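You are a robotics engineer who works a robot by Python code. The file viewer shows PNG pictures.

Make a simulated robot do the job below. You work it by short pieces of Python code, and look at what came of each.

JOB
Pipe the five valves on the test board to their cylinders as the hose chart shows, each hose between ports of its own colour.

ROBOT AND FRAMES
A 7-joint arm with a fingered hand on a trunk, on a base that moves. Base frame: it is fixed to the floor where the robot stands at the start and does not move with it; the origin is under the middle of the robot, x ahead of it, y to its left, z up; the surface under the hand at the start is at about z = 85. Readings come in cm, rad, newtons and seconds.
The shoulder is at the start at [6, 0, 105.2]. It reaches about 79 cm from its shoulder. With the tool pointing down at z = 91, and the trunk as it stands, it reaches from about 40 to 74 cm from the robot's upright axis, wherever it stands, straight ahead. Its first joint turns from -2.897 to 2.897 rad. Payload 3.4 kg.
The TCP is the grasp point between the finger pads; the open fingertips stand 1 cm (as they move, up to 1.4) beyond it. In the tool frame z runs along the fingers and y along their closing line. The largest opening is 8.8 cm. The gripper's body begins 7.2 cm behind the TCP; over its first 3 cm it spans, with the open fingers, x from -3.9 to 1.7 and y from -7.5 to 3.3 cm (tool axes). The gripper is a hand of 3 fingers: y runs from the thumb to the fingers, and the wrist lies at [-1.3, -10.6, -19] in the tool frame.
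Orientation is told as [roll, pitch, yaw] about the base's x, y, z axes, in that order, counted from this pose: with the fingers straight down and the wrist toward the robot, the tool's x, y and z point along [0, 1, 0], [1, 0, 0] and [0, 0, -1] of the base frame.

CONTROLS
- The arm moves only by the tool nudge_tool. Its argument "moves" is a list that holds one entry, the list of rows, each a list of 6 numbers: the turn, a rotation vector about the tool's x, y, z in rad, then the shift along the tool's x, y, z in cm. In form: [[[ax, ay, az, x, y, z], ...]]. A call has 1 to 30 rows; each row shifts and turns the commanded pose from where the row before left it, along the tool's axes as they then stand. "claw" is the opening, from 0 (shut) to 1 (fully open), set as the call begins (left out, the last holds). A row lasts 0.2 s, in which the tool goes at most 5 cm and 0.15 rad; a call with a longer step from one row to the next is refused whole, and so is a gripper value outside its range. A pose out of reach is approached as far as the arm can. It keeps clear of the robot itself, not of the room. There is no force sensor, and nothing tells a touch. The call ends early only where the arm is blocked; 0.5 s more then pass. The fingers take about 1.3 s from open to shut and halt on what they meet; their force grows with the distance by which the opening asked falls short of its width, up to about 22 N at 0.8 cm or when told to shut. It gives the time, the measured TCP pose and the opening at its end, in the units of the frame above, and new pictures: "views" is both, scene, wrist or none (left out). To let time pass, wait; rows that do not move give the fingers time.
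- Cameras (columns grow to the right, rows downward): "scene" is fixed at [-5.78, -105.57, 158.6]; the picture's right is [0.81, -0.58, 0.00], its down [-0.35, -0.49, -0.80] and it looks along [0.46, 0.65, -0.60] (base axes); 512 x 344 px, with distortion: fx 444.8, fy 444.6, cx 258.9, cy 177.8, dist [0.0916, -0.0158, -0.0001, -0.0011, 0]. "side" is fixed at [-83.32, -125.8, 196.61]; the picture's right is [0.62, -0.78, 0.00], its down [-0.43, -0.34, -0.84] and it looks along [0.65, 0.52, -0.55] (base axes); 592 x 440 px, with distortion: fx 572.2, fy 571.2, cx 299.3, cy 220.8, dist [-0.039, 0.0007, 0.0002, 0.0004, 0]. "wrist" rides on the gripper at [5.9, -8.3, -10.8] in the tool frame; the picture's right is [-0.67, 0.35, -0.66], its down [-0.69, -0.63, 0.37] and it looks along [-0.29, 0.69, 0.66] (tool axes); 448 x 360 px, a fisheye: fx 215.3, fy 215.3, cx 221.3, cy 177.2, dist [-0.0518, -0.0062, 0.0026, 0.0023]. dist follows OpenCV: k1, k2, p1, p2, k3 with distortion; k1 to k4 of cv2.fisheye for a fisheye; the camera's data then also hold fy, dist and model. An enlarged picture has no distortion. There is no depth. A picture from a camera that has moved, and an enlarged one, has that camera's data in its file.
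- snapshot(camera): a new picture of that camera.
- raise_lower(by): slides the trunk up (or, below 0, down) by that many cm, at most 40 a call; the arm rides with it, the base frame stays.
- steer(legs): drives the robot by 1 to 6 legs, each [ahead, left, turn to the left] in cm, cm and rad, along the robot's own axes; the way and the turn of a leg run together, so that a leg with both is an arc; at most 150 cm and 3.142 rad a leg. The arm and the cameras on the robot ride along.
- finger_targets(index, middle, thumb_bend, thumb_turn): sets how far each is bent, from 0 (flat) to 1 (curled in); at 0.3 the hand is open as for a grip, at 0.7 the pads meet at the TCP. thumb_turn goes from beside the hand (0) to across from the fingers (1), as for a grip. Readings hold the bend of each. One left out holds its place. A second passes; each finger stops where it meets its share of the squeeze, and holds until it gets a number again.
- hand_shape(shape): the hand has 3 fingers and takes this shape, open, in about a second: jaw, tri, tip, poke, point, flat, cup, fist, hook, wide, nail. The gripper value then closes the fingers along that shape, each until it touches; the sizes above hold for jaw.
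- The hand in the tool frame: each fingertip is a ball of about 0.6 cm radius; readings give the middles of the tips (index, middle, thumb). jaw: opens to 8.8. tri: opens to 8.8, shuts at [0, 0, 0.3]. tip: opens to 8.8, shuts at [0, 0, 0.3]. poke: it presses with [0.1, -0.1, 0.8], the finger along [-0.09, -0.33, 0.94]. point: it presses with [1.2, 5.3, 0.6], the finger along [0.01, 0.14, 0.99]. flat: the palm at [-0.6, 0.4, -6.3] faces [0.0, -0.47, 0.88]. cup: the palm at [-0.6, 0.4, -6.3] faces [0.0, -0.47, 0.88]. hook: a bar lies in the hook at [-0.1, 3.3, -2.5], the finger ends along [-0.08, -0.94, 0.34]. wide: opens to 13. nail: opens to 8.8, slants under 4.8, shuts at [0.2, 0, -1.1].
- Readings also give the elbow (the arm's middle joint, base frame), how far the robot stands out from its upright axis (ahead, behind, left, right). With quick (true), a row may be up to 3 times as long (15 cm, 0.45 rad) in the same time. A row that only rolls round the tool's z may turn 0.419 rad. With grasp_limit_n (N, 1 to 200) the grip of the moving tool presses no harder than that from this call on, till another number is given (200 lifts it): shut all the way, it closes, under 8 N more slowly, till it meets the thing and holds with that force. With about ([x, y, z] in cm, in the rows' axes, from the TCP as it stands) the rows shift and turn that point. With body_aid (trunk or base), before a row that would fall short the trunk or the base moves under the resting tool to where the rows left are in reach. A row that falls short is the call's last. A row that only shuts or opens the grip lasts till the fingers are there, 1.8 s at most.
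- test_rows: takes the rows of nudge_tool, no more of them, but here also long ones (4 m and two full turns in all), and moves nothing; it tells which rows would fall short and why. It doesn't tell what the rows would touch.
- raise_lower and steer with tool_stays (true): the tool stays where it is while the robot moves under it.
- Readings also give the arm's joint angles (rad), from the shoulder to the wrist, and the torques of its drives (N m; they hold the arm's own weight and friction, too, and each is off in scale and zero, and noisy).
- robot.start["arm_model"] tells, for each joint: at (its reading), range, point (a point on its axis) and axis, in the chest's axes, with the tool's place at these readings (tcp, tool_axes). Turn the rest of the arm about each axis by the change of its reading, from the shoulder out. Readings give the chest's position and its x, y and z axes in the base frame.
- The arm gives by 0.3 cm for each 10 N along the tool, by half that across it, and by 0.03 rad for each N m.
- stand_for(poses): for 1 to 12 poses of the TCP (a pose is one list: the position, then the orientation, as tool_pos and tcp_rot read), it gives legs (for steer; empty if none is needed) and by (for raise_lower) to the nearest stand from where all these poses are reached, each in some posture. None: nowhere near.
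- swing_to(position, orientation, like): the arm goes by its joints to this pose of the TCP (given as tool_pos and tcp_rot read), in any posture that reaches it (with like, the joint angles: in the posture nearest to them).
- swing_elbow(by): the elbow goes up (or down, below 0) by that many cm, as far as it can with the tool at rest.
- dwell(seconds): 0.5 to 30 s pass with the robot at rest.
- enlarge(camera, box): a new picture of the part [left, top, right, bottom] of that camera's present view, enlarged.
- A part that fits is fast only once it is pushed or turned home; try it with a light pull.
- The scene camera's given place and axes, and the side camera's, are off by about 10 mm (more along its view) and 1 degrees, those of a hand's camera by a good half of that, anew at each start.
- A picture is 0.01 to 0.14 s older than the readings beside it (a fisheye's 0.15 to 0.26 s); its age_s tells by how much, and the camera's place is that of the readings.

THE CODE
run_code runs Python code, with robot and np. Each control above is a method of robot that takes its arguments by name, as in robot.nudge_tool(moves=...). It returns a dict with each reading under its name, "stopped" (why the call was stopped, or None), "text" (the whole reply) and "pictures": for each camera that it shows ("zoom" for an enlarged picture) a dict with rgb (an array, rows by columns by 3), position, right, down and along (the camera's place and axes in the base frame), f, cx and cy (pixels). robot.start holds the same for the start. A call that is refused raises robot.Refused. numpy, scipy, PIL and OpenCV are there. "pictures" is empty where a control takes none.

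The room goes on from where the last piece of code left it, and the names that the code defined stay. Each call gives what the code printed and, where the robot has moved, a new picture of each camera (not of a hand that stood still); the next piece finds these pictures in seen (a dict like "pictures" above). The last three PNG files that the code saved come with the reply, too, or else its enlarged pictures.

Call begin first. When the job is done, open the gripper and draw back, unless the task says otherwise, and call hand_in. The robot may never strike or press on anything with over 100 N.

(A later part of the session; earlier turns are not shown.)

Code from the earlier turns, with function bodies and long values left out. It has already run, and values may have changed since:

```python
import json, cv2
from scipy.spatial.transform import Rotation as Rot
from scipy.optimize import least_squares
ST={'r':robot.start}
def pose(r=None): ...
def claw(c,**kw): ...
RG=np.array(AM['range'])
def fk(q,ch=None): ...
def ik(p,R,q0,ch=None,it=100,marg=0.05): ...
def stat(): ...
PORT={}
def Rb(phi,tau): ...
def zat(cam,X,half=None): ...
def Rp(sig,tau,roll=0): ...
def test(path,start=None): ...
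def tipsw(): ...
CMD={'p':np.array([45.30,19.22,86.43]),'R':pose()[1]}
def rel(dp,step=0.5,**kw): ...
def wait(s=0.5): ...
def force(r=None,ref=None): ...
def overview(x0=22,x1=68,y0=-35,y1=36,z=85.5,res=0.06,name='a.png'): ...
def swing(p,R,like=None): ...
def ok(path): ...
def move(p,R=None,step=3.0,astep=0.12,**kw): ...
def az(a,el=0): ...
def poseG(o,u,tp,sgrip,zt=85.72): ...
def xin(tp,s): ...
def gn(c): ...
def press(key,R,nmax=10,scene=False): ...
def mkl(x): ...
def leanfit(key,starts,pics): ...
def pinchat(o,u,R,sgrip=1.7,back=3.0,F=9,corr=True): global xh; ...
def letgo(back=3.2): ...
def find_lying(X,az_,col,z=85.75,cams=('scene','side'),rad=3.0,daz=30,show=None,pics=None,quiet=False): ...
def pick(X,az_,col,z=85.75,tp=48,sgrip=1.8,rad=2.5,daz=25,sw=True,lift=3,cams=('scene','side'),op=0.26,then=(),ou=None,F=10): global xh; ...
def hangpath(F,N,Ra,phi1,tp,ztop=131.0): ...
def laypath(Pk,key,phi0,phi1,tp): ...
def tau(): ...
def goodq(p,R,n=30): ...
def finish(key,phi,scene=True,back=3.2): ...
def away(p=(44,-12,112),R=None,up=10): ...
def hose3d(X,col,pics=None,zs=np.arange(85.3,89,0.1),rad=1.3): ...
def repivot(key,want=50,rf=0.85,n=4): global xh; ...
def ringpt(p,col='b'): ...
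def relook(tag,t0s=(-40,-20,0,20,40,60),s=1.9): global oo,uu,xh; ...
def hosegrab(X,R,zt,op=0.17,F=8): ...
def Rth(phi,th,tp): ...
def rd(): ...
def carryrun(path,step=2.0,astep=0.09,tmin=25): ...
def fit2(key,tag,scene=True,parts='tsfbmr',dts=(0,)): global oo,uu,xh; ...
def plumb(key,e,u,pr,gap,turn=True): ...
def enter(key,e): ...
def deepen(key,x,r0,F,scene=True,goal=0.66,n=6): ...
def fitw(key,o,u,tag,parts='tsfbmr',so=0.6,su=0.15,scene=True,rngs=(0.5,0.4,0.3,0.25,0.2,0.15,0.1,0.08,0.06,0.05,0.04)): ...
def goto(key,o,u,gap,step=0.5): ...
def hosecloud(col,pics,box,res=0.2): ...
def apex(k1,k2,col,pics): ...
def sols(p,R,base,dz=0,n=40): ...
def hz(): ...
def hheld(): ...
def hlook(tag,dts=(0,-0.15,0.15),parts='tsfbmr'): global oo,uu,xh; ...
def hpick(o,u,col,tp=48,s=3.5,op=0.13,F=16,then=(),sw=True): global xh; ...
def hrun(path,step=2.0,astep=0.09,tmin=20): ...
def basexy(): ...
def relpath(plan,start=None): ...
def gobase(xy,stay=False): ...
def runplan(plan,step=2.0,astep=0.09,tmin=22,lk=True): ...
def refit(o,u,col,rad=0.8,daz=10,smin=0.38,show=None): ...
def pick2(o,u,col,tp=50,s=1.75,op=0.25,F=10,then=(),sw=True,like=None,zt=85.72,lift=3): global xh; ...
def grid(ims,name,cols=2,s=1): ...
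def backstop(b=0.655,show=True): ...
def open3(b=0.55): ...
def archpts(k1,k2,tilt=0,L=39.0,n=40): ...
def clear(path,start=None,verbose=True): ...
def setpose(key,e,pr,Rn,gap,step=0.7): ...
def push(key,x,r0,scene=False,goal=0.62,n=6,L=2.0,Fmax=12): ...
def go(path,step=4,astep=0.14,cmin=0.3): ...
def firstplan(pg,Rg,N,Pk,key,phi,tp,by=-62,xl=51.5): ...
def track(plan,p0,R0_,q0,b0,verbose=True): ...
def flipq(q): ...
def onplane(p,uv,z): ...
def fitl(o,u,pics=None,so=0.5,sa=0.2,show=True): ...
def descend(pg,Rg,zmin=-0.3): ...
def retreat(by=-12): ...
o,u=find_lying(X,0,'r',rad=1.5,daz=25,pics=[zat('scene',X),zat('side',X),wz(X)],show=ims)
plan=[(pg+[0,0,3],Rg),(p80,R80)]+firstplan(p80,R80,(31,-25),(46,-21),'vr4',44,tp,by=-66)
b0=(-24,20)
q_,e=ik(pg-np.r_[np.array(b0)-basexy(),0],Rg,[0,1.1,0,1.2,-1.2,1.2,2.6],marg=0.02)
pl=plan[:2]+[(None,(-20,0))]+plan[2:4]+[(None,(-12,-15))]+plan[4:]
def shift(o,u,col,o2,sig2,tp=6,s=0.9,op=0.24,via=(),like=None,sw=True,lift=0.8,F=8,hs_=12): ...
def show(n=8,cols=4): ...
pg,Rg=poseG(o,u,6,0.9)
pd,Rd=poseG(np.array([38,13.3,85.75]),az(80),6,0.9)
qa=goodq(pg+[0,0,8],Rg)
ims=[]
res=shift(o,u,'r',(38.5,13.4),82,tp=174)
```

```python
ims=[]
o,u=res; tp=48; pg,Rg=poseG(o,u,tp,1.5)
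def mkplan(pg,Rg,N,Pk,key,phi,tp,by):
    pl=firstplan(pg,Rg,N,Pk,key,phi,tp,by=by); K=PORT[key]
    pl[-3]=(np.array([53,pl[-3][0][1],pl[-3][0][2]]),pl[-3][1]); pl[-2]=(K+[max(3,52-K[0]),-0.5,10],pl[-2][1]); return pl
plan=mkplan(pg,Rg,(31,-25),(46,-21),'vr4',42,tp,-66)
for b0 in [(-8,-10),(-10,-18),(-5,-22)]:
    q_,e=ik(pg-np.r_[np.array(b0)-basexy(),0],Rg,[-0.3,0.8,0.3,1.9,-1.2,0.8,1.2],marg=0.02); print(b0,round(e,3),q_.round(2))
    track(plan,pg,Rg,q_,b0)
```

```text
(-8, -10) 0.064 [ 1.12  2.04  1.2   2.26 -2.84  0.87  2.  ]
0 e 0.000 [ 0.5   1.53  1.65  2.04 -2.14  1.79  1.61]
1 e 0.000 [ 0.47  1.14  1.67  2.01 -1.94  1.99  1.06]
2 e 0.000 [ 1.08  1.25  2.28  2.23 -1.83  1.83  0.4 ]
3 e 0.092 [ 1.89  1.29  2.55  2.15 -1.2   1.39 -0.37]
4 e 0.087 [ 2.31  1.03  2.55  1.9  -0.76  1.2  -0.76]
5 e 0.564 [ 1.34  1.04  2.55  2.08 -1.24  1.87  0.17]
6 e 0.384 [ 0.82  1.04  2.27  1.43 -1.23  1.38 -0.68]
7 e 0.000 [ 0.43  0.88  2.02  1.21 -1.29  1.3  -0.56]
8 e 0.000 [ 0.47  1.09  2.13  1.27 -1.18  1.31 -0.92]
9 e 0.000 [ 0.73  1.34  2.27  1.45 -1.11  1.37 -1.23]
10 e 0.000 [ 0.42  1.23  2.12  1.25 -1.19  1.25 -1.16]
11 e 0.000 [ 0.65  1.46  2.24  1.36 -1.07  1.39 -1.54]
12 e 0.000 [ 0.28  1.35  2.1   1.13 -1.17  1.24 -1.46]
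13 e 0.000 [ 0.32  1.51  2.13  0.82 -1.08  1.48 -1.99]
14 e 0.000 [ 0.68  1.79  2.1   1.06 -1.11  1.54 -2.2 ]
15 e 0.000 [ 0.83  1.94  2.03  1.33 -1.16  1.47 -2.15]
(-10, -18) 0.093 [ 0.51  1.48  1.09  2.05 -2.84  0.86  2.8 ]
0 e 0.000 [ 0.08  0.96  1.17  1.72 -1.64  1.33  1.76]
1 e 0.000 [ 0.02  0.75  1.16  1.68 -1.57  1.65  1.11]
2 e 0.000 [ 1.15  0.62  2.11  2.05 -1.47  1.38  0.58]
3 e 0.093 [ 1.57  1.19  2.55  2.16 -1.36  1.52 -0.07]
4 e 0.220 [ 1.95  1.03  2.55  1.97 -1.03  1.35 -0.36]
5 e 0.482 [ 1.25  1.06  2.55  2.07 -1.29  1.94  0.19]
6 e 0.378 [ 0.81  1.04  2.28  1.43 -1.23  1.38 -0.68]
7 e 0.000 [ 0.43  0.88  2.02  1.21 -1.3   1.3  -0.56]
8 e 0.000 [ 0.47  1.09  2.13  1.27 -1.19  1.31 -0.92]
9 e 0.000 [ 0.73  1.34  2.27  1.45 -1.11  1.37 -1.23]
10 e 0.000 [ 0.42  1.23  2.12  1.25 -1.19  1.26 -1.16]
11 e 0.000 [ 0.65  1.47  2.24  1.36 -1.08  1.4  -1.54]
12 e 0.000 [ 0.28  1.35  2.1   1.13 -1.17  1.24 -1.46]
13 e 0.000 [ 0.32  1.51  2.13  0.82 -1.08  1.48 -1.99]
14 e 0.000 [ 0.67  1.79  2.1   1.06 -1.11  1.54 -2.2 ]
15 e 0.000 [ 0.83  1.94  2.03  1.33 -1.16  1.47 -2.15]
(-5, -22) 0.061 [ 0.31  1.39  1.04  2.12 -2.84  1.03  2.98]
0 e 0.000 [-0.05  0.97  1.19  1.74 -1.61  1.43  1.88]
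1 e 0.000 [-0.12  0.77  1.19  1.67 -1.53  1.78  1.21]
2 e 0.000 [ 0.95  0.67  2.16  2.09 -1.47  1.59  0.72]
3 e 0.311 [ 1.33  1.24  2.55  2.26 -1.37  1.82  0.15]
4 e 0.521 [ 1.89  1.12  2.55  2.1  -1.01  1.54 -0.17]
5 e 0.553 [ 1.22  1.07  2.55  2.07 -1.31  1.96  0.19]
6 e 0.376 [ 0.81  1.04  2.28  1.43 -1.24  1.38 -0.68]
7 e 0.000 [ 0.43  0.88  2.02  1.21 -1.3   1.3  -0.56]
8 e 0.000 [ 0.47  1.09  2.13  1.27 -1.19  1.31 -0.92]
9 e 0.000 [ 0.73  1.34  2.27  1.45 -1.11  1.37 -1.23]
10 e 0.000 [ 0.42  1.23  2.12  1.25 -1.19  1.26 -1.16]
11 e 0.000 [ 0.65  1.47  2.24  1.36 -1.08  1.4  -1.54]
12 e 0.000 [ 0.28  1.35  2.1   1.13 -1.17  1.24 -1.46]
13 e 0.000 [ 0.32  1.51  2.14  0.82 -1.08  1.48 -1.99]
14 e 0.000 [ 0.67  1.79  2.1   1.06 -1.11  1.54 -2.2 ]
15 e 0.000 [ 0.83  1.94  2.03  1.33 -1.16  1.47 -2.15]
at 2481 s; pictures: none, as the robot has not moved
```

```python
def natq(p,R,b,q3=0.0):
    "elbow-up solutions with a given third joint"
    p=np.array(p,float)-np.r_[np.array(b)-basexy(),0]; out=[]
    for q5,q6,q7 in [(0,1,0),(0,-1,0),(0,1,2),(0,1,-2),(-1.5,1,2),(1.5,1,-2),(-1.5,1,-2),(0,-1,2),(0,-1,-2)]:
        def f(q):
            pp,RR,_,_=fk(q); return np.r_[(p-pp)/10,Rot.from_matrix(R@RR.T).as_rotvec(),0.3*(q[2]-q3)]
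        s=least_squares(f,[0,0.8,q3,1.5,q5,q6,q7],bounds=(RG[:,0]+0.02,RG[:,1]-0.02),max_nfev=40)
        if np.abs(s.fun[:6]).max()<0.01 and not any(np.abs(s.x-a).max()<0.2 for a in out): out.append(s.x)
    return out
for b0 in [(-8,-10),(-16,-10),(-22,-5),(-16,-22)]:
    for q_ in natq(pg,Rg,b0):
        pl=plan[:2]+[(None,(-12,-20))]+plan[2:]
        w,m,qe=track(pl,pg,Rg,q_,b0,verbose=False); print(b0,q_.round(2),'err %.3f'%w,qe.round(2))
```

```text
(-8, -10) [-0.34  0.75  0.    2.26 -0.24 -0.88  1.11] err 0.446 [-0.53  1.5  -1.49  1.34  2.29  1.99 -2.98]
(-16, -10) [-0.27  0.85  0.    1.95 -0.4  -0.69  1.23] err 0.003 [-2.23 -1.45 -1.71  1.33 -0.44  1.16 -2.46]
(-16, -10) [-0.27  0.85  0.    1.95  2.74  0.69 -1.91] err 2.580 [-2.14 -1.45 -1.19  1.78  1.9  -0.92 -2.98]
(-22, -5) [-0.11  0.95  0.    1.72  2.43  0.6  -1.7 ] err 2.580 [-2.14 -1.45 -1.19  1.78  1.9  -0.92 -2.98]
(-22, -5) [-0.11  0.95  0.    1.72 -0.71 -0.6   1.44] err 0.122 [ 0.6   0.95  0.65  1.33  0.5   1.17 -2.98]
(-16, -22) [-0.56  0.94  0.    1.73 -0.   -0.54  1.08] err 0.446 [-0.53  1.5  -1.49  1.34  2.29  1.99 -2.98]
at 2481 s; pictures: none, as the robot has not moved
```

```python
ims=[]
move(CMD['p']+[0,-3,12],step=4)
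gobase((-22,-5),False)
b0=basexy(); q_=[a for a in natq(pg+[0,0,9],Rg,b0) if abs(a[4])<1.6][0]; print(q_)
okp=pick2(o,u,'r',tp=tp,s=1.5,op=0.25,F=12,sw=True,like=q_,zt=85.70,lift=3); print(okp); stat()
plan=mkplan(pg,Rg,(31,-25),(46,-21),'vr4',42,tp,-66)
pl=plan[:2]+[(None,(-14,-20))]+plan[2:5]
track(pl,*pose(),ST['r']['joint angles'],basexy()); print(test(relpath(pl)))
show()
```

```text
base [-21.87, -5.32, -0.001] None
[-0.11  0.68  0.    1.82 -0.9  -0.49  1.66]
  refit [38.34 13.03] az 77.2 sc 0.70
  refit [38.45 13.07] az 77.0 sc 0.54
  touch [(-0.18, 0.6), (-0.26, 3.4)] tips [85.82 85.85]
lift h,s [-0.13  1.99] tau,psi [47.  4.] sc 0.53 w 1.21 axis [0.3  0.95 0.01]
True
t 2502.3 p [37.88, 11.32, 88.62] rot [0.832, 0.002, -0.227] w 1.21 q [-0.148, 0.857, -0.049, 1.766, -0.757, -0.588, 1.522] el [6.18, -1.97, 125.73] base [-21.86, -5.31, -0.001] tr [-58.6, 0.4]
0 e 0.000 [-0.21  0.66  0.22  1.54 -1.    0.64  1.25]
1 e 0.000 [-0.29  0.5   0.19  1.57 -1.21  0.96  0.78]
2 e 0.000 [-0.58  0.58  0.29  1.46 -1.17  1.3   0.94]
3 e 0.000 [-0.31 -0.07  0.26  1.89 -0.92  0.84  0.35]
4 e 0.000 [-0.46 -0.59 -0.25  2.07 -0.44  0.75 -0.6 ]
5 e 0.000 [-0.51 -0.63 -0.35  1.89 -0.4   0.93 -0.76]
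every row is in reach
fingertips at the last pose, as now bent (base frame): [[19.1, -10.1, 130.7], [16.2, -8.6, 135.0], [17.4, -11.4, 130.7]]
at 2502 s; pictures: scene, wrist, side, a.png
```

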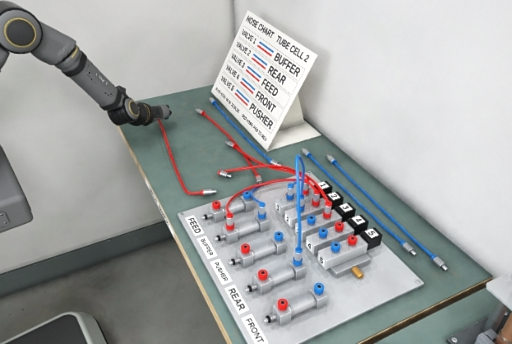

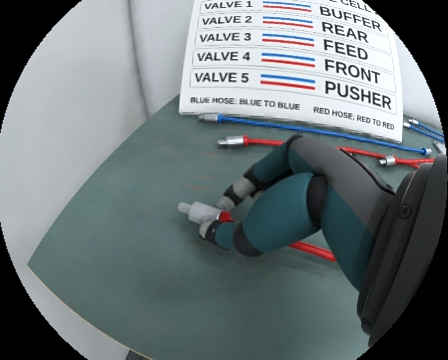

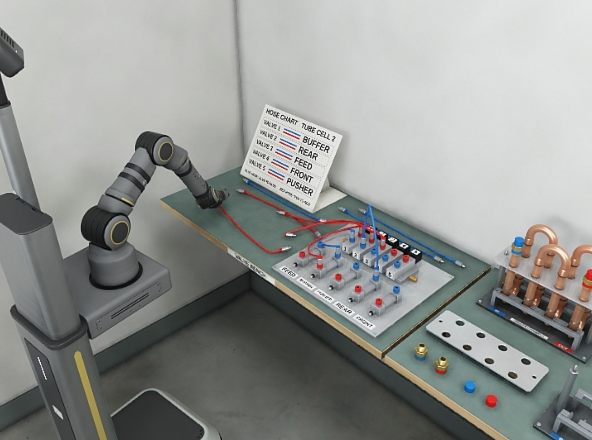

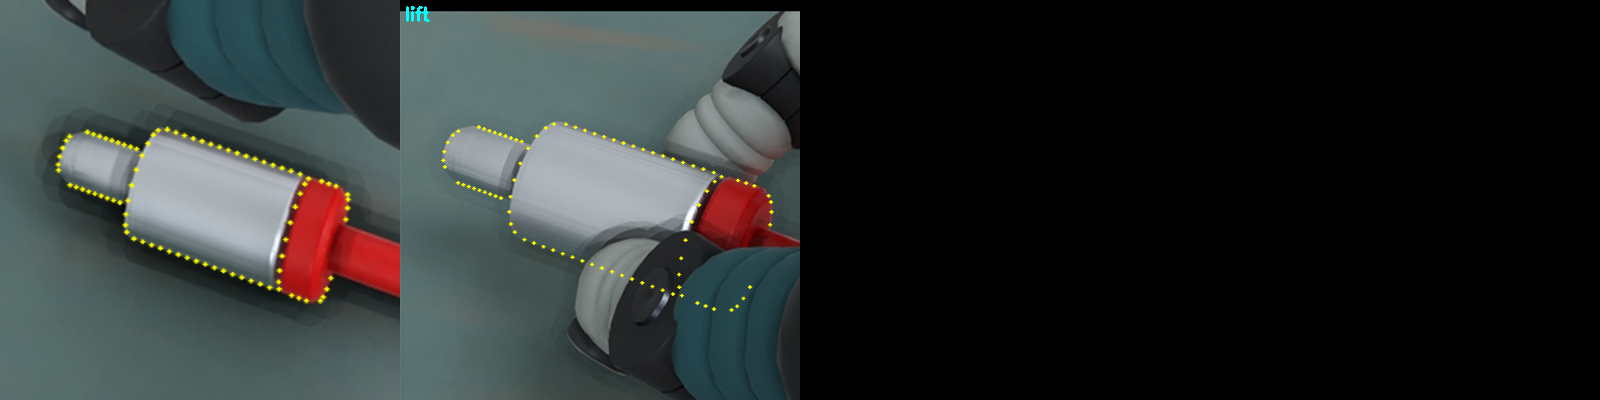

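```python
ims=[]
print(ST['r']['fingertips'])
good=runplan(pl); print(good); stat(); show()
```

```text
[[-0.03, 1.03, 0.3], [-0.68, -0.14, -4.89], [0.05, -1.05, 0.18]]
w0 h,s [-0.44  1.77] tau,psi [23.  9.] sc 0.11 w 1.18 axis [ 0.33  0.81 -0.48]
pivoted or lost at 0
False
t 2505.0 p [37.36, 8.55, 95.58] rot [-0.105, -0.005, -0.205] w 1.18 q [-0.19, 0.668, 0.241, 1.538, -1.018, 0.651, 1.253] el [2.31, -0.73, 129.81] base [-21.86, -5.31, -0.001] tr [-58.6, 0.4]
at 2505 s; pictures: scene, wrist, side, a.png
```

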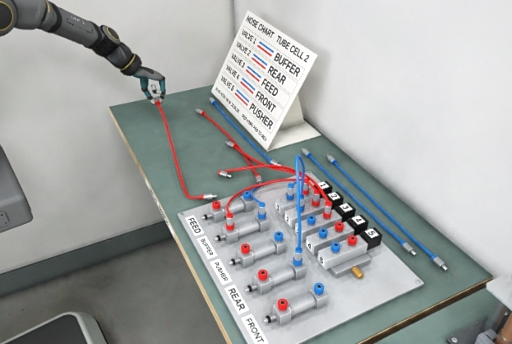

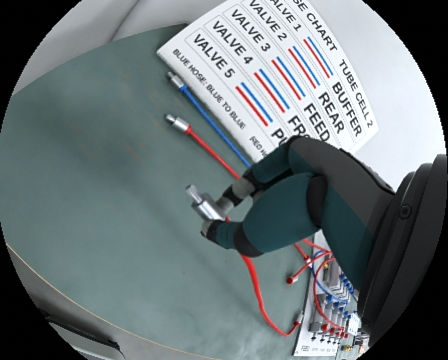

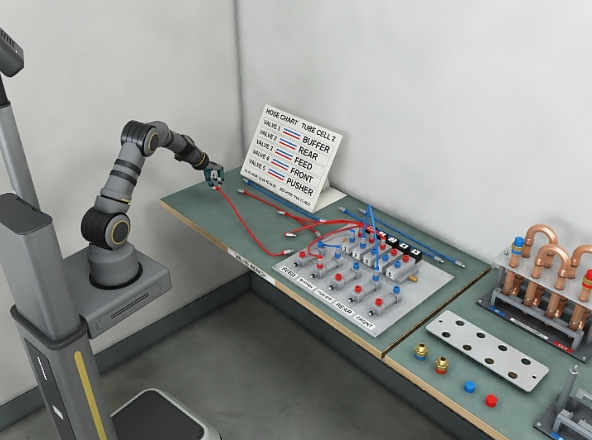

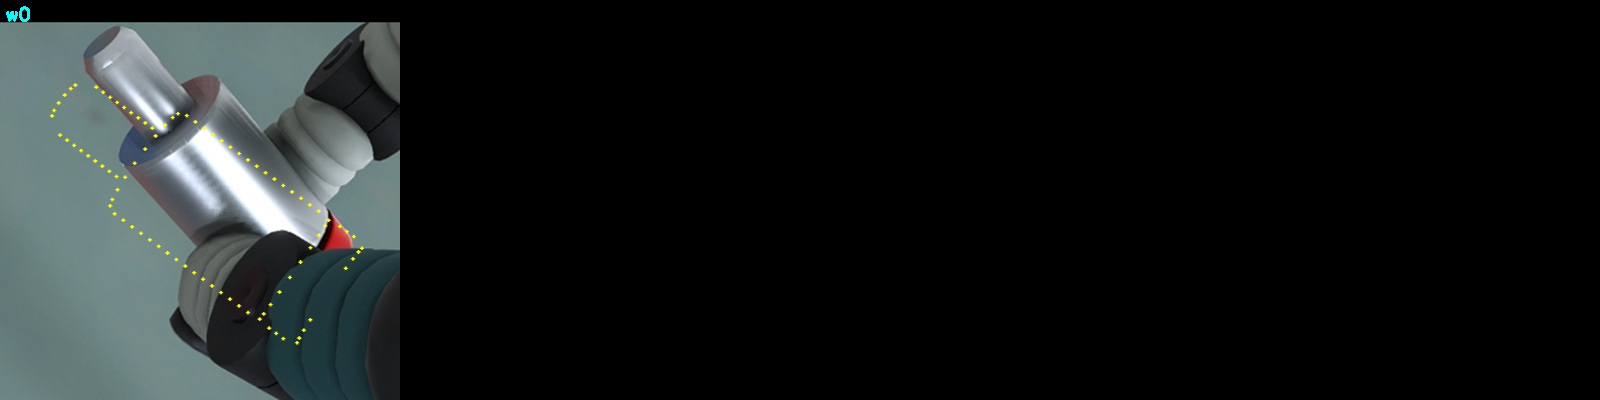

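```python
ims=[]
pq,Rq_=poseG(np.array([38.3,12.6,85.75]),az(77),50,1.9)
move(pq+[0,0,3],Rq_,step=1.5,astep=0.09); move(pq+[0,0,0.5],Rq_,step=0.6); wait(); relook('low')
print(ST['r']['fingertips'],ST['r']['bend'],ST['r']['width'])
for F in (14,18):
    claw(0.0,grasp_limit_n=F); wait(); print(F,ST['r']['fingertips'],ST['r']['bend'],ST['r']['width']); hlook('F%d'%F)
show()
```

```text
low h,s [-0.28  1.93] tau,psi [32.87  0.49] sc 0.58 w 1.18 axis [0.22 0.93 0.29]
[[0.07, 0.98, 0.3], [-0.68, -0.14, -4.89], [0.13, -0.87, 0.22]] [0.66, 1.0, 0.65, 1.0] 1.18
14 [[0.07, 0.98, 0.3], [-0.68, -0.14, -4.89], [0.18, -0.89, 0.21]] [0.66, 1.0, 0.65, 1.0] 1.23
F14 h,s [-0.19  1.97] tau,psi [34.  4.] sc 0.55 w 1.23 axis [0.27 0.92 0.27]
18 [[0.07, 0.98, 0.3], [-0.7, -0.18, -4.96], [0.15, -0.87, 0.08]] [0.67, 1.0, 0.65, 1.0] 1.23
F18 h,s [-0.2   1.95] tau,psi [34.  4.] sc 0.54 w 1.23 axis [0.28 0.92 0.26]
at 2512 s; pictures: scene, wrist, side, a.png
```

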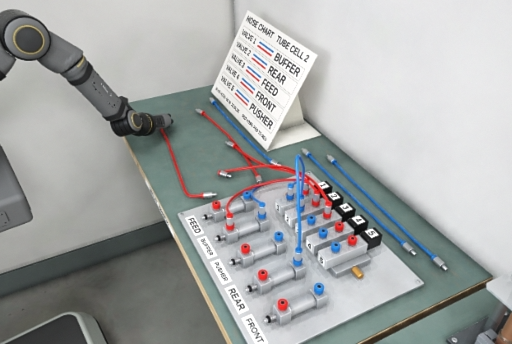

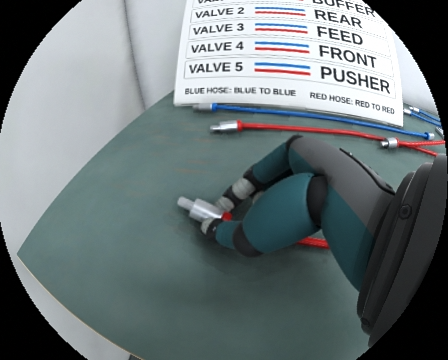

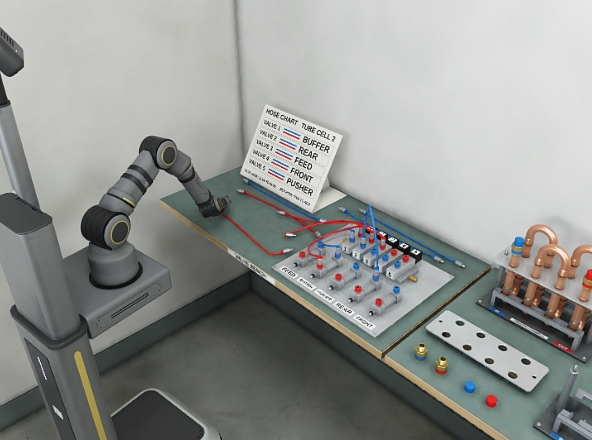

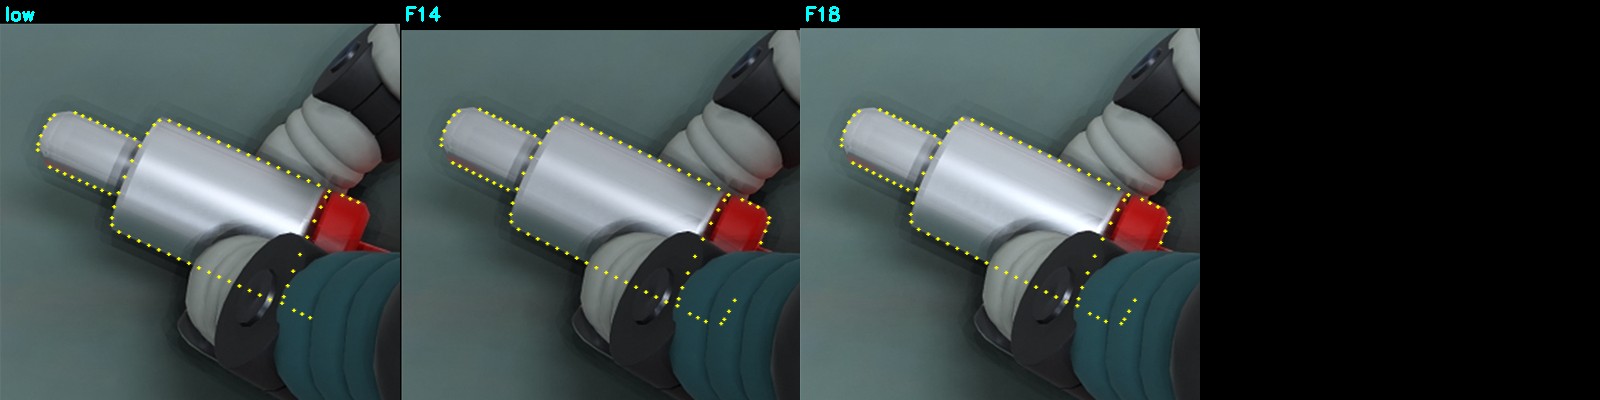

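```python
ims=[]
def firm(F=13,op=0.23,n=4,wmax=0.8):
    for k in range(n):
        claw(0.0,grasp_limit_n=F); wait(); w=ST['r']['width']; print('  close',k,'w',w,np.array(ST['r']['fingertips'])[[0,2]].tolist())
        if w<wmax: return True
        if k<n-1: claw(op); rel([0,0,-0.05])
    return False
r0=move(pq+[0,0,0.2],Rq_,step=0.2); claw(0.24); rel([0,0,5],step=1.5); wait()
o,u,sc=refit(np.array([38.4,12.9,85.75]),az(77),'r',rad=0.8,daz=10,show=ims)
pg,Rg=poseG(o,u,48,1.45,85.70); descend(pg,Rg)
print(firm()); xh=xin(48,1.6)
rel([0,0,1.2],step=0.6); rel([0,0,1.8],step=1.2); wait(); hlook('lift',dts=(0,)); print(ST['r']['fingertips']); show()
```

```text
refit [38.48 12.47] az 76.0 sc 0.41
  touch [(-0.02, 0.3), (-0.1, 4.0)] tips [85.68 85.77]
  close 0 w 0.82 [[0.03, 1.11, 0.38], [0.12, -0.98, 0.18]]
  close 1 w 0.52 [[0.35, 0.82, 0.34], [0.09, -1.34, 0.32]]
True
lift h,s [-0.21  1.79] tau,psi [48. -1.] sc 0.46 w 0.39 axis [0.22 0.98 0.  ]
[[0.03, 0.93, 0.37], [-0.86, -0.2, -4.89], [-0.03, -1.25, 0.26]]
at 2529 s; pictures: scene, wrist, side, a.png
```

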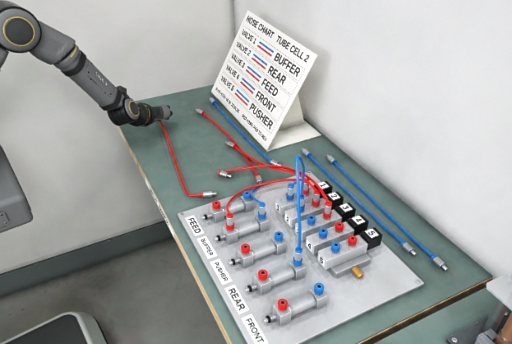

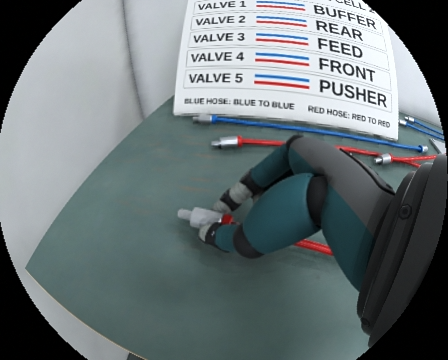

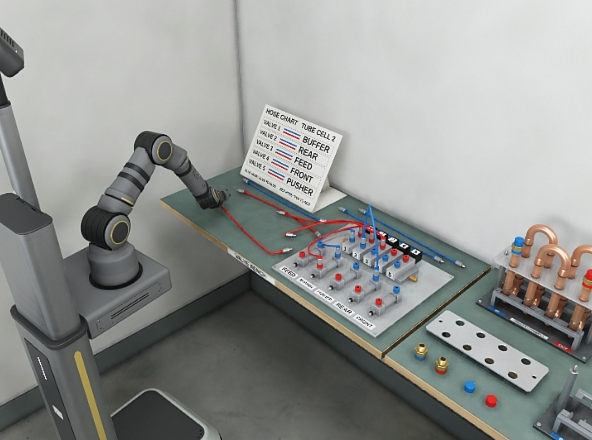

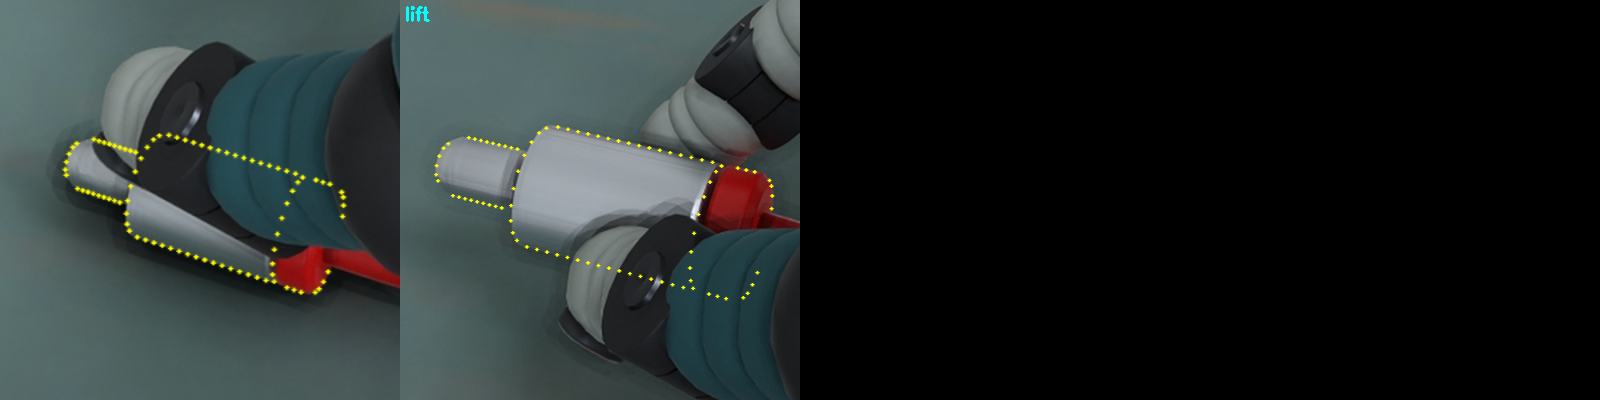

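```python
ims=[]
pl[0]=(pl[0][0]+[0,0,-2],pl[0][1])
good=runplan(pl); print(good); stat(); show()
```

```text
w0 h,s [-0.4   1.81] tau,psi [40. -0.] sc 0.46 w 0.39 axis [ 0.14  0.68 -0.72]
w1 h,s [-0.36  1.73] tau,psi [27. -0.] sc 0.49 w 0.43 axis [-0.04  0.36 -0.93]
base [-14.46, -19.82, -0.008] None
w2 h,s [-0.43  1.74] tau,psi [20.  7.] sc 0.48 w 0.43 axis [ 0.09  0.48 -0.87]
pivoted or lost at 2
False
t 2539.1 p [36.27, 2.28, 106.01] rot [-0.734, 0.001, 0.069] w 0.43 q [-0.651, 0.585, 0.197, 1.438, -1.117, 1.271, 0.923] el [5.05, -9.02, 130.94] base [-14.46, -19.82, -0.008] tr [-58.7, 0.3]
at 2539 s; pictures: scene, wrist, side, a.png
```

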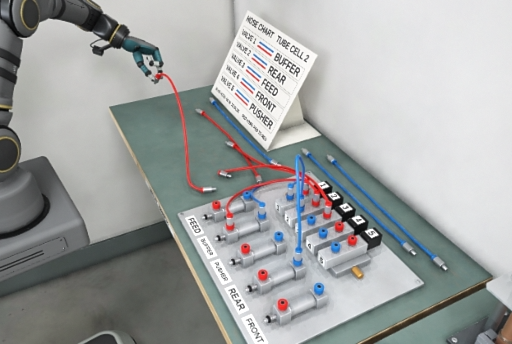

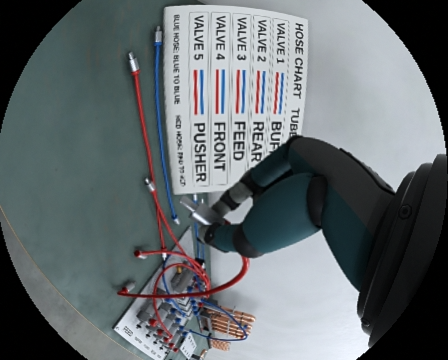

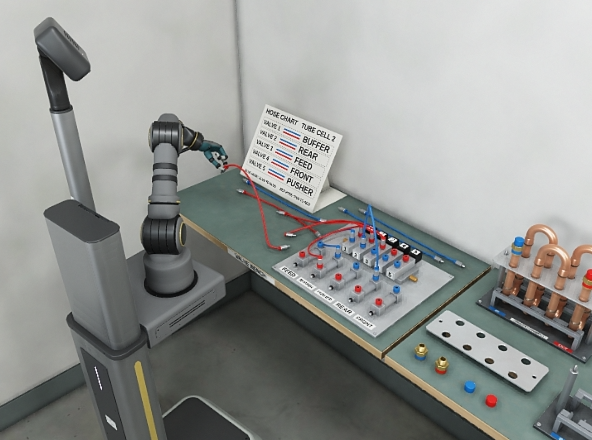

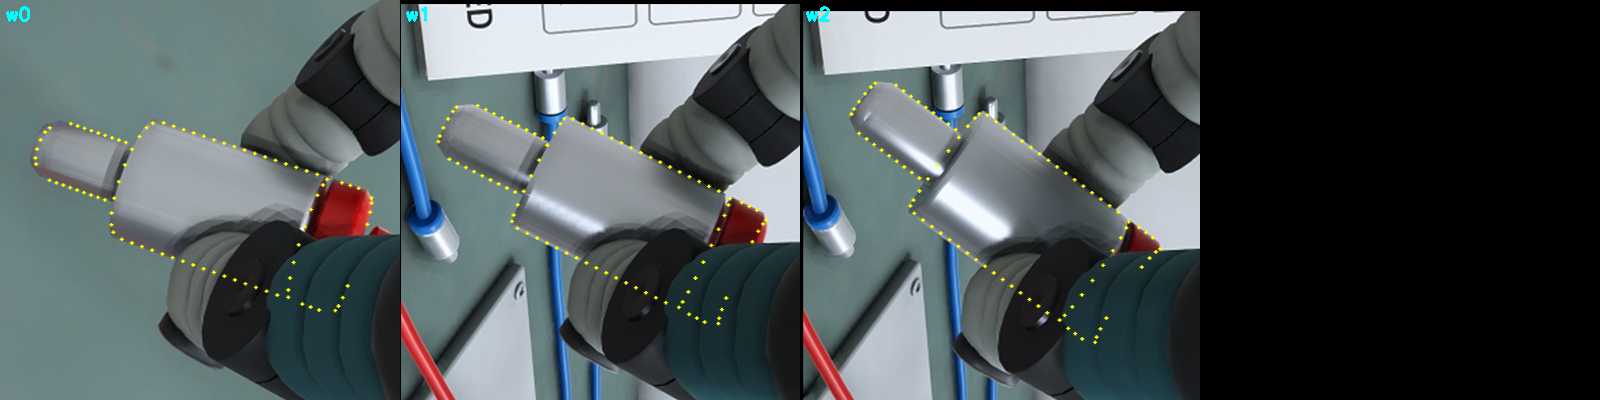

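```python
ims=[]
p,R=pose()
a=zat('scene',p+[0,-3,-2],26); b=zat('side',p+[0,-3,-2],26); c=zat('scene',np.array([33,-24,87.]),22); d=zat('scene',np.array([42,-22,87.]),22)
grid([cv2.resize(x['rgb'],(560,560)) for x in (a,b,c,d)],'a.png',2); relook('now')
```

```text
now h,s [-0.31  1.72] tau,psi [16.1   5.67] sc 0.50 w 0.43 axis [ 0.06  0.53 -0.85]
at 2541 s; pictures: a.png
```

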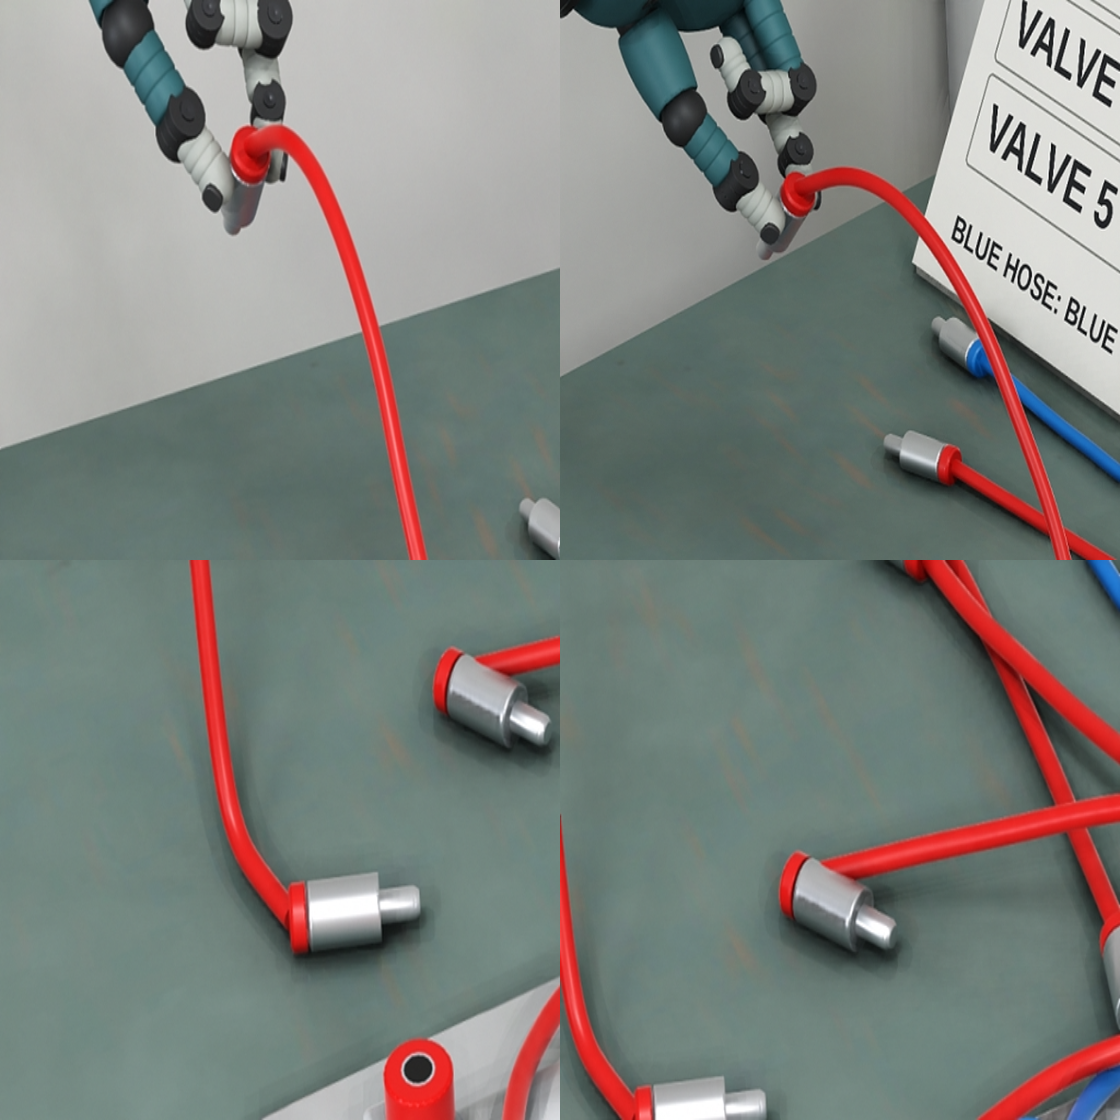

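```python
ims=[]
p,R=CMD['p'].copy(),CMD['R'].copy()
path=[(p+[0,0,-3],Rb(-45,40)),(p+[0,1,-6],Rb(0,35))]
if ok(path):
    for p_,R_ in path: move(p_,R_,step=2,astep=0.1); wait(); relook('y')
p=CMD['p']
a=zat('scene',p+[0,-3,-2],26); b=zat('side',p+[0,-3,-2],26)
ims+=[a,b]; show(); stat()
```

```text
y h,s [-0.44  1.9 ] tau,psi [-4.83  4.6 ] sc 0.39 w 0.39 axis [-0.44  0.55 -0.71]
y h,s [-0.47  1.47] tau,psi [-34.63   5.5 ] sc 0.49 w 0.37 axis [-0.93  0.1  -0.34]
Traceback (most recent call last):
  File "code296", line 8, in <module>
    ims+=[a,b]; show(); stat()
                ~~~~^^
  File "code286", line 18, in show
    def show(n=8,cols=4): grid([cv2.resize(i['rgb'] if isinstance(i,dict) else i,(400,400)) if (i['rgb'] if isinstance(i,dict) else i).shape[1]<=500 else cv2.resize(i,(800,400))[:, :800] for i in ims[-n:]],'a.png',cols)
                                                                                                                                                          ~~~~~~~~~~^^^^^^^^^^^^^
cv2.error: OpenCV(4.12.0) :-1: error: (-5:Bad argument) in function 'resize'
> Overload resolution failed:
>  - src is not a numpy array, neither a scalar
>  - Expected Ptr<cv::UMat> for argument 'src'
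at 2547 s; pictures: scene, wrist, side, 4691_zoom.png, 4692_zoom.png, 4693_zoom.png
```

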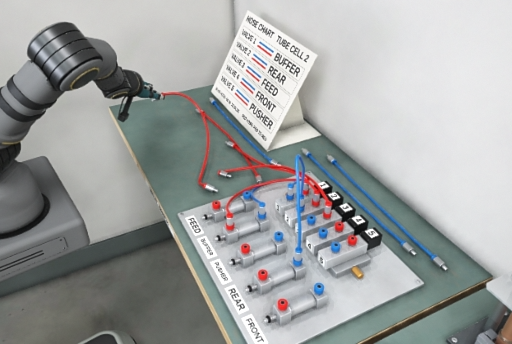

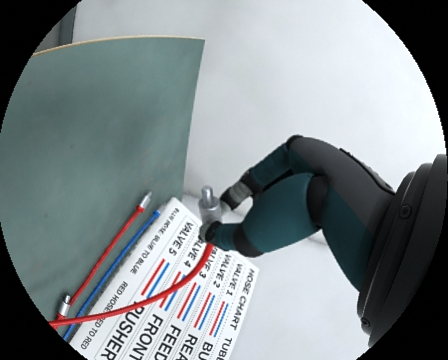

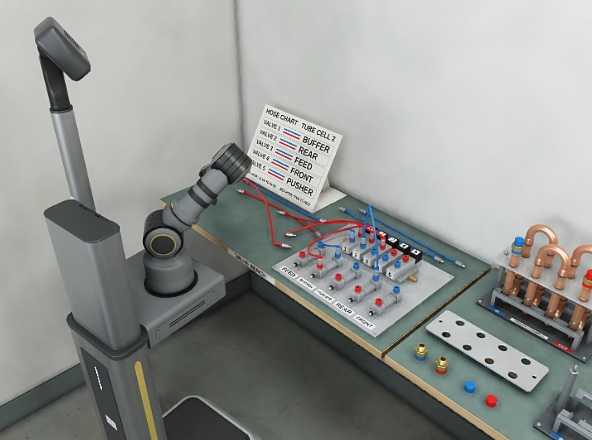

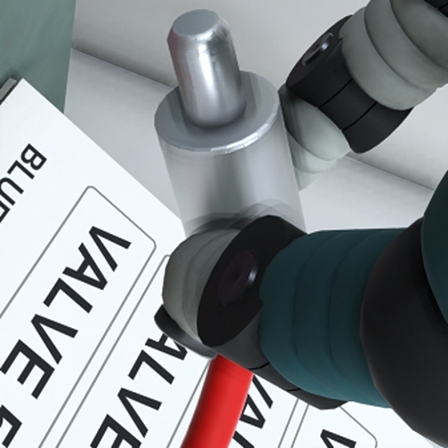

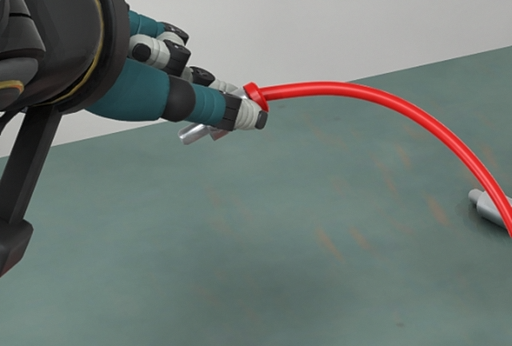

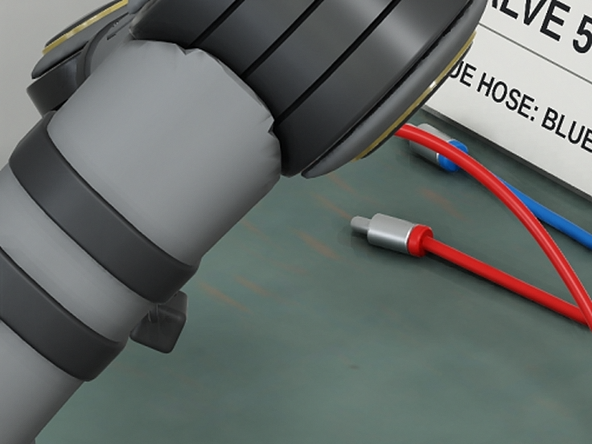

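```python
def im_(i): return i['rgb'] if isinstance(i,dict) else i
def show(n=8,cols=4):
    L=[]
    for i in ims[-n:]:
        i=np.ascontiguousarray(im_(i)); h,w=i.shape[:2]
        if w>=1.9*h: L+=[cv2.resize(i[:,:w//2],(400,400)),cv2.resize(i[:,w//2:],(400,400))]
        else: c=min(h,w); L.append(cv2.resize(i[(h-c)//2:(h+c)//2,(w-c)//2:(w+c)//2],(400,400)))
    grid(L[-12:],'a.png',cols)
ims=[]
path=[(np.array([37,3,101.]),Rb(-60,60)),(np.array([37,1,106.]),Rp(85,5)),(np.array([36,-6,117.]),Rp(85,10))]
if ok(path):
    for p_,R_ in path: move(p_,R_,step=2,astep=0.1); wait(); relook('y',t0s=(-80,-60,-40,-20,0,20))
X=np.array([34.5,-22,87.]); ims+=[zat('scene',X,24),zat('side',X,24)]; show(); stat()
```

```text
y h,s [-0.4   1.58] tau,psi [-44.91   1.48] sc 0.50 w 0.37 axis [-0.46  0.85  0.26]
y h,s [-0.47  1.61] tau,psi [-66.02   1.96] sc 0.23 w 0.4 axis [0.06 0.32 0.94]
y h,s [-0.42  1.52] tau,psi [-53.83   1.72] sc 0.51 w 0.4 axis [0.07 0.44 0.9 ]
t 2558.5 p [36.1, -6.15, 116.92] rot [0.175, 0.005, -0.087] w 0.4 q [1.028, 0.653, 1.808, 1.74, -1.086, 1.08, 1.082] el [2.78, -31.11, 132.84] base [-14.46, -19.81, -0.008] tr [-58.7, 0.3]
at 2558 s; pictures: scene, wrist, side, a.png
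```

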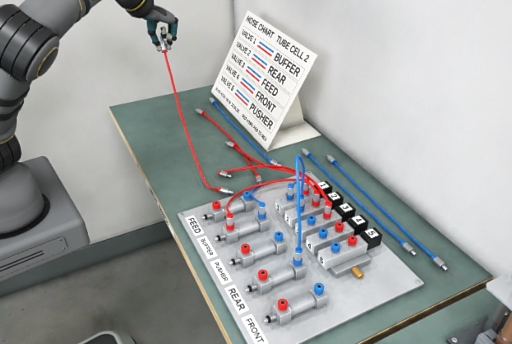

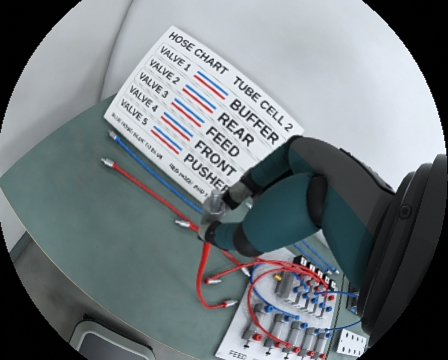

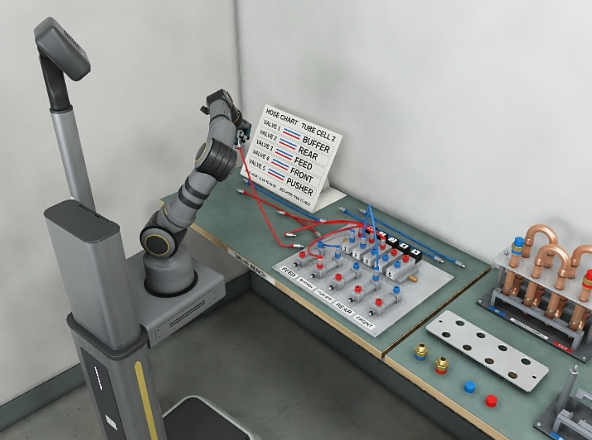

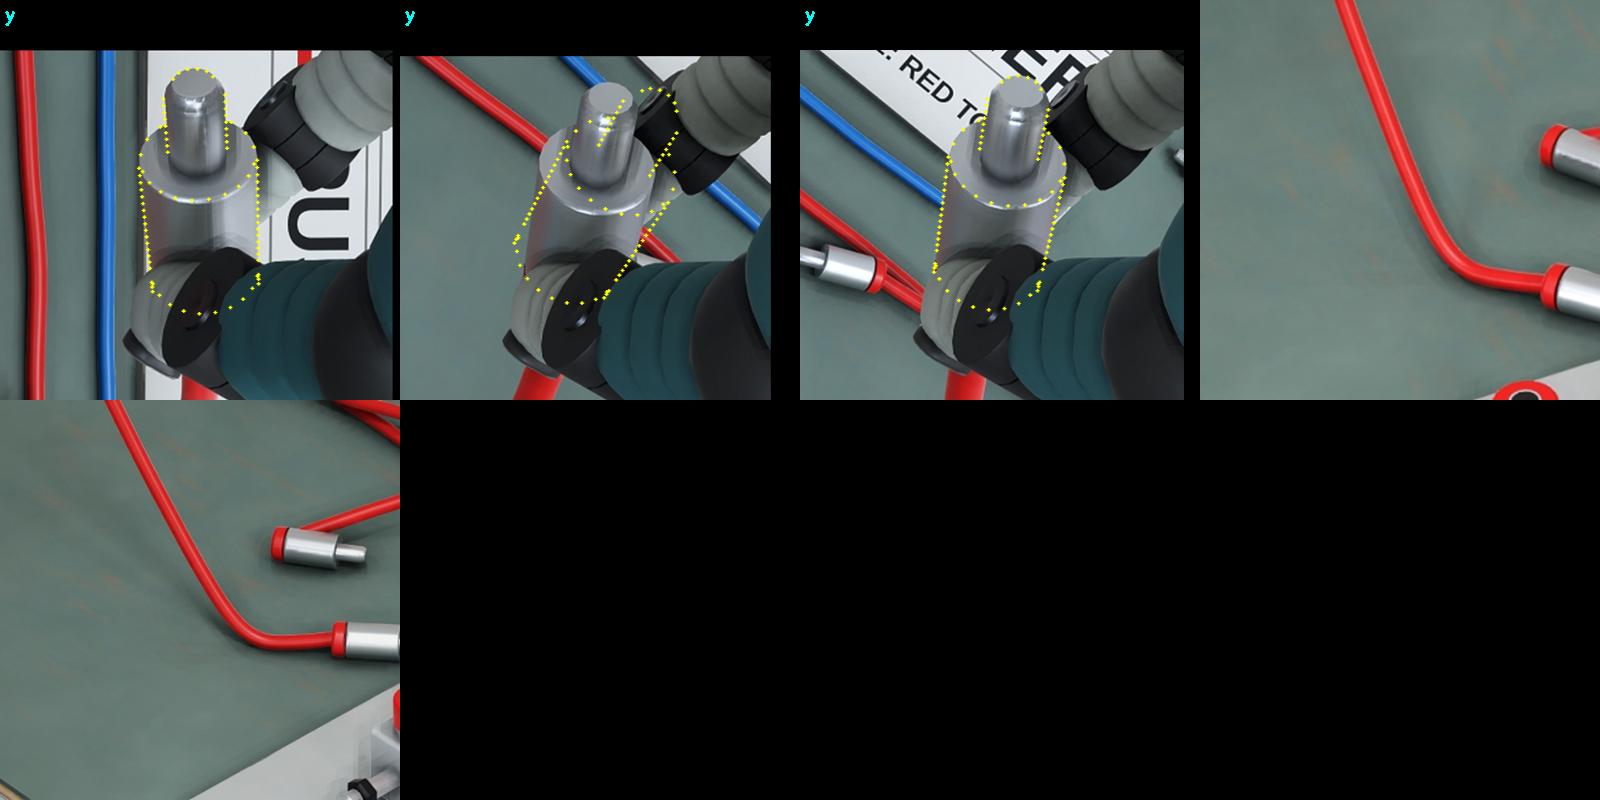

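```python
ims=[]
pq,Rq_=poseG(np.array([38.0,15.0,85.75]),az(86),20,1.7)
path=[(np.array([37,3,108.]),Rp(86,10)),(np.array([37.5,10,97.]),Rp(86,10)),(pq+[0,-0.5,4],Rq_),(pq+[0,0,1.2],Rq_),(pq+[0,0,0.35],Rq_)]
if ok(path):
    for p_,R_ in path: move(p_,R_,step=2 if p_[2]>88 else 0.7,astep=0.1)
    wait(); relook('dn',t0s=(-40,-20,0,20)); claw(0.27); rel([0,0,4],step=1.5); move([38,2,108],step=4)
overview(26,60,-36,22,res=0.06,name='b.png'); stat()
```

```text
dn h,s [-0.43  1.76] tau,psi [ 5.51 -0.83] sc 0.54 w 0.49 axis [0.05 0.97 0.25]
t 2571.5 p [38.01, 2.02, 107.87] rot [0.351, 0.0, -0.068] w 2.47 q [0.709, 0.677, 1.449, 1.831, -1.26, 0.733, 1.422] el [6.72, -28.08, 131.67] base [-14.46, -19.81, -0.008] tr [-58.7, 0.3]
at 2571 s; pictures: scene, wrist, side, b.png
```

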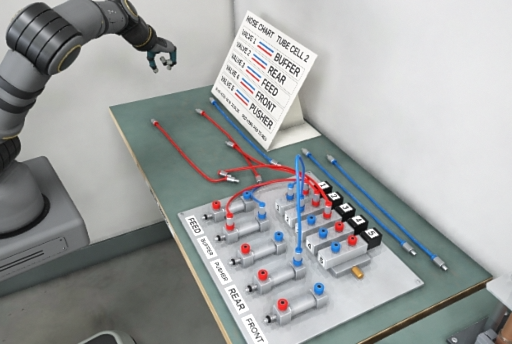

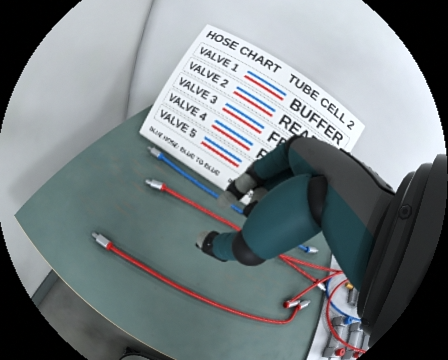

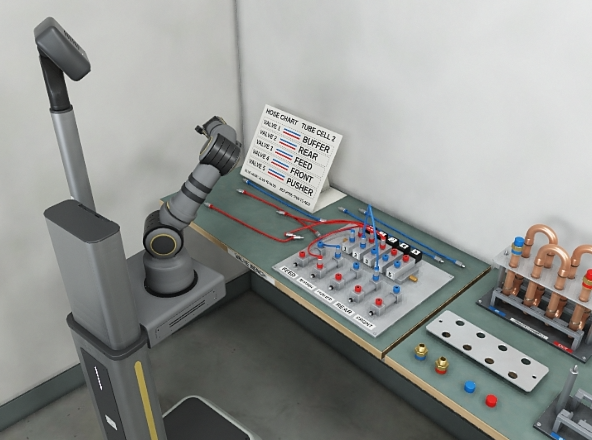

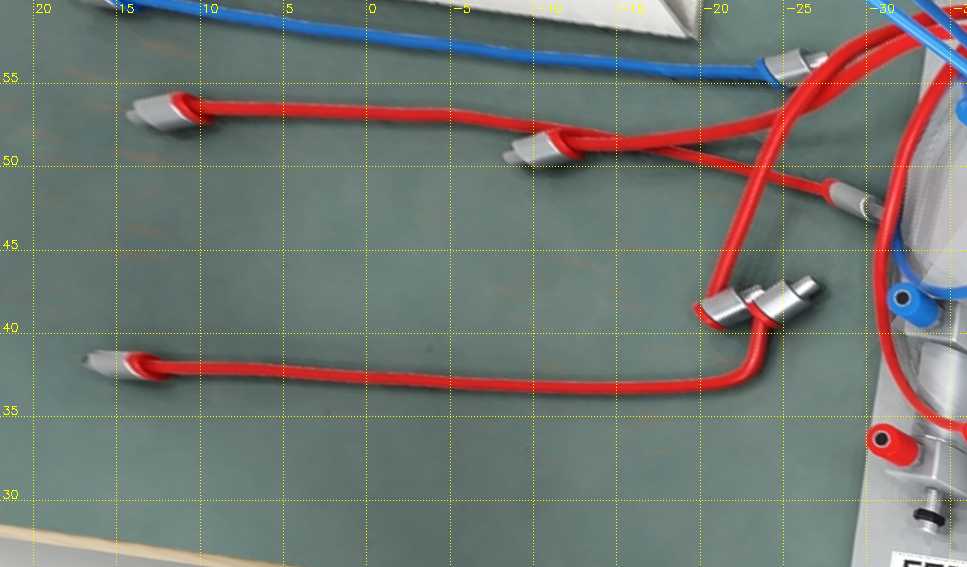

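```python
ims=[]
def sweep(pts,R,zt=85.72,sw=False,up=8):
    "push along the bench with the shut fingertips"
    claw(0.0,grasp_limit_n=8); m=R@np.array([0.1,0,0.25]); P_=[np.r_[p[:2],zt]-m for p in pts]
    if sw: swing(P_[0]+[0,0,12],R,like=goodq(P_[0]+[0,0,8],R))
    if not ok([(P_[0]+[0,0,6],R)]+[(p,R) for p in P_]): return False
    move(P_[0]+[0,0,6],R,step=4); move(P_[0]+[0,0,1.2],R,step=1.6); r0=move(P_[0]+[0,0,0.6],R,step=0.3); z=0.3
    while z>-0.35:
        r=move(P_[0]+[0,0,z],R,step=0.2)
        if force(r,r0)[2]>2.5: break
        z-=0.08
    z+=0.1; print('  sweep at',round(z,2),tipsw()[[0,2],2])
    for p in P_: move(p+[0,0,z],R,step=1.0)
    rel([0,0,up],step=2.5); return True
gobase((-8,-22))
Rs=Rp(-70,10); print(goodq(np.array([38.7,-17,94.]),Rs))
sweep([(38.8,-17),(32.5,-16)],Rs,sw=True)
overview(26,60,-36,22,res=0.06,name='b.png'); stat()
```

```text
base [-7.3, -21.81, -0.007] None
[-0.87  1.17 -1.08  1.26  0.55  1.75  2.66]
  sweep at -0.0 [85.81 85.65]
t 2591.9 p [32.42, -15.86, 93.88] rot [0.179, -0.001, -2.794] w 0.01 q [-1.089, 1.03, -1.093, 1.613, 0.508, 1.618, 2.683] el [12.14, -2.9, 123.8] base [-7.31, -21.82, -0.007] tr [-58.7, 0.3]
at 2592 s; pictures: scene, wrist, side, b.png
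```

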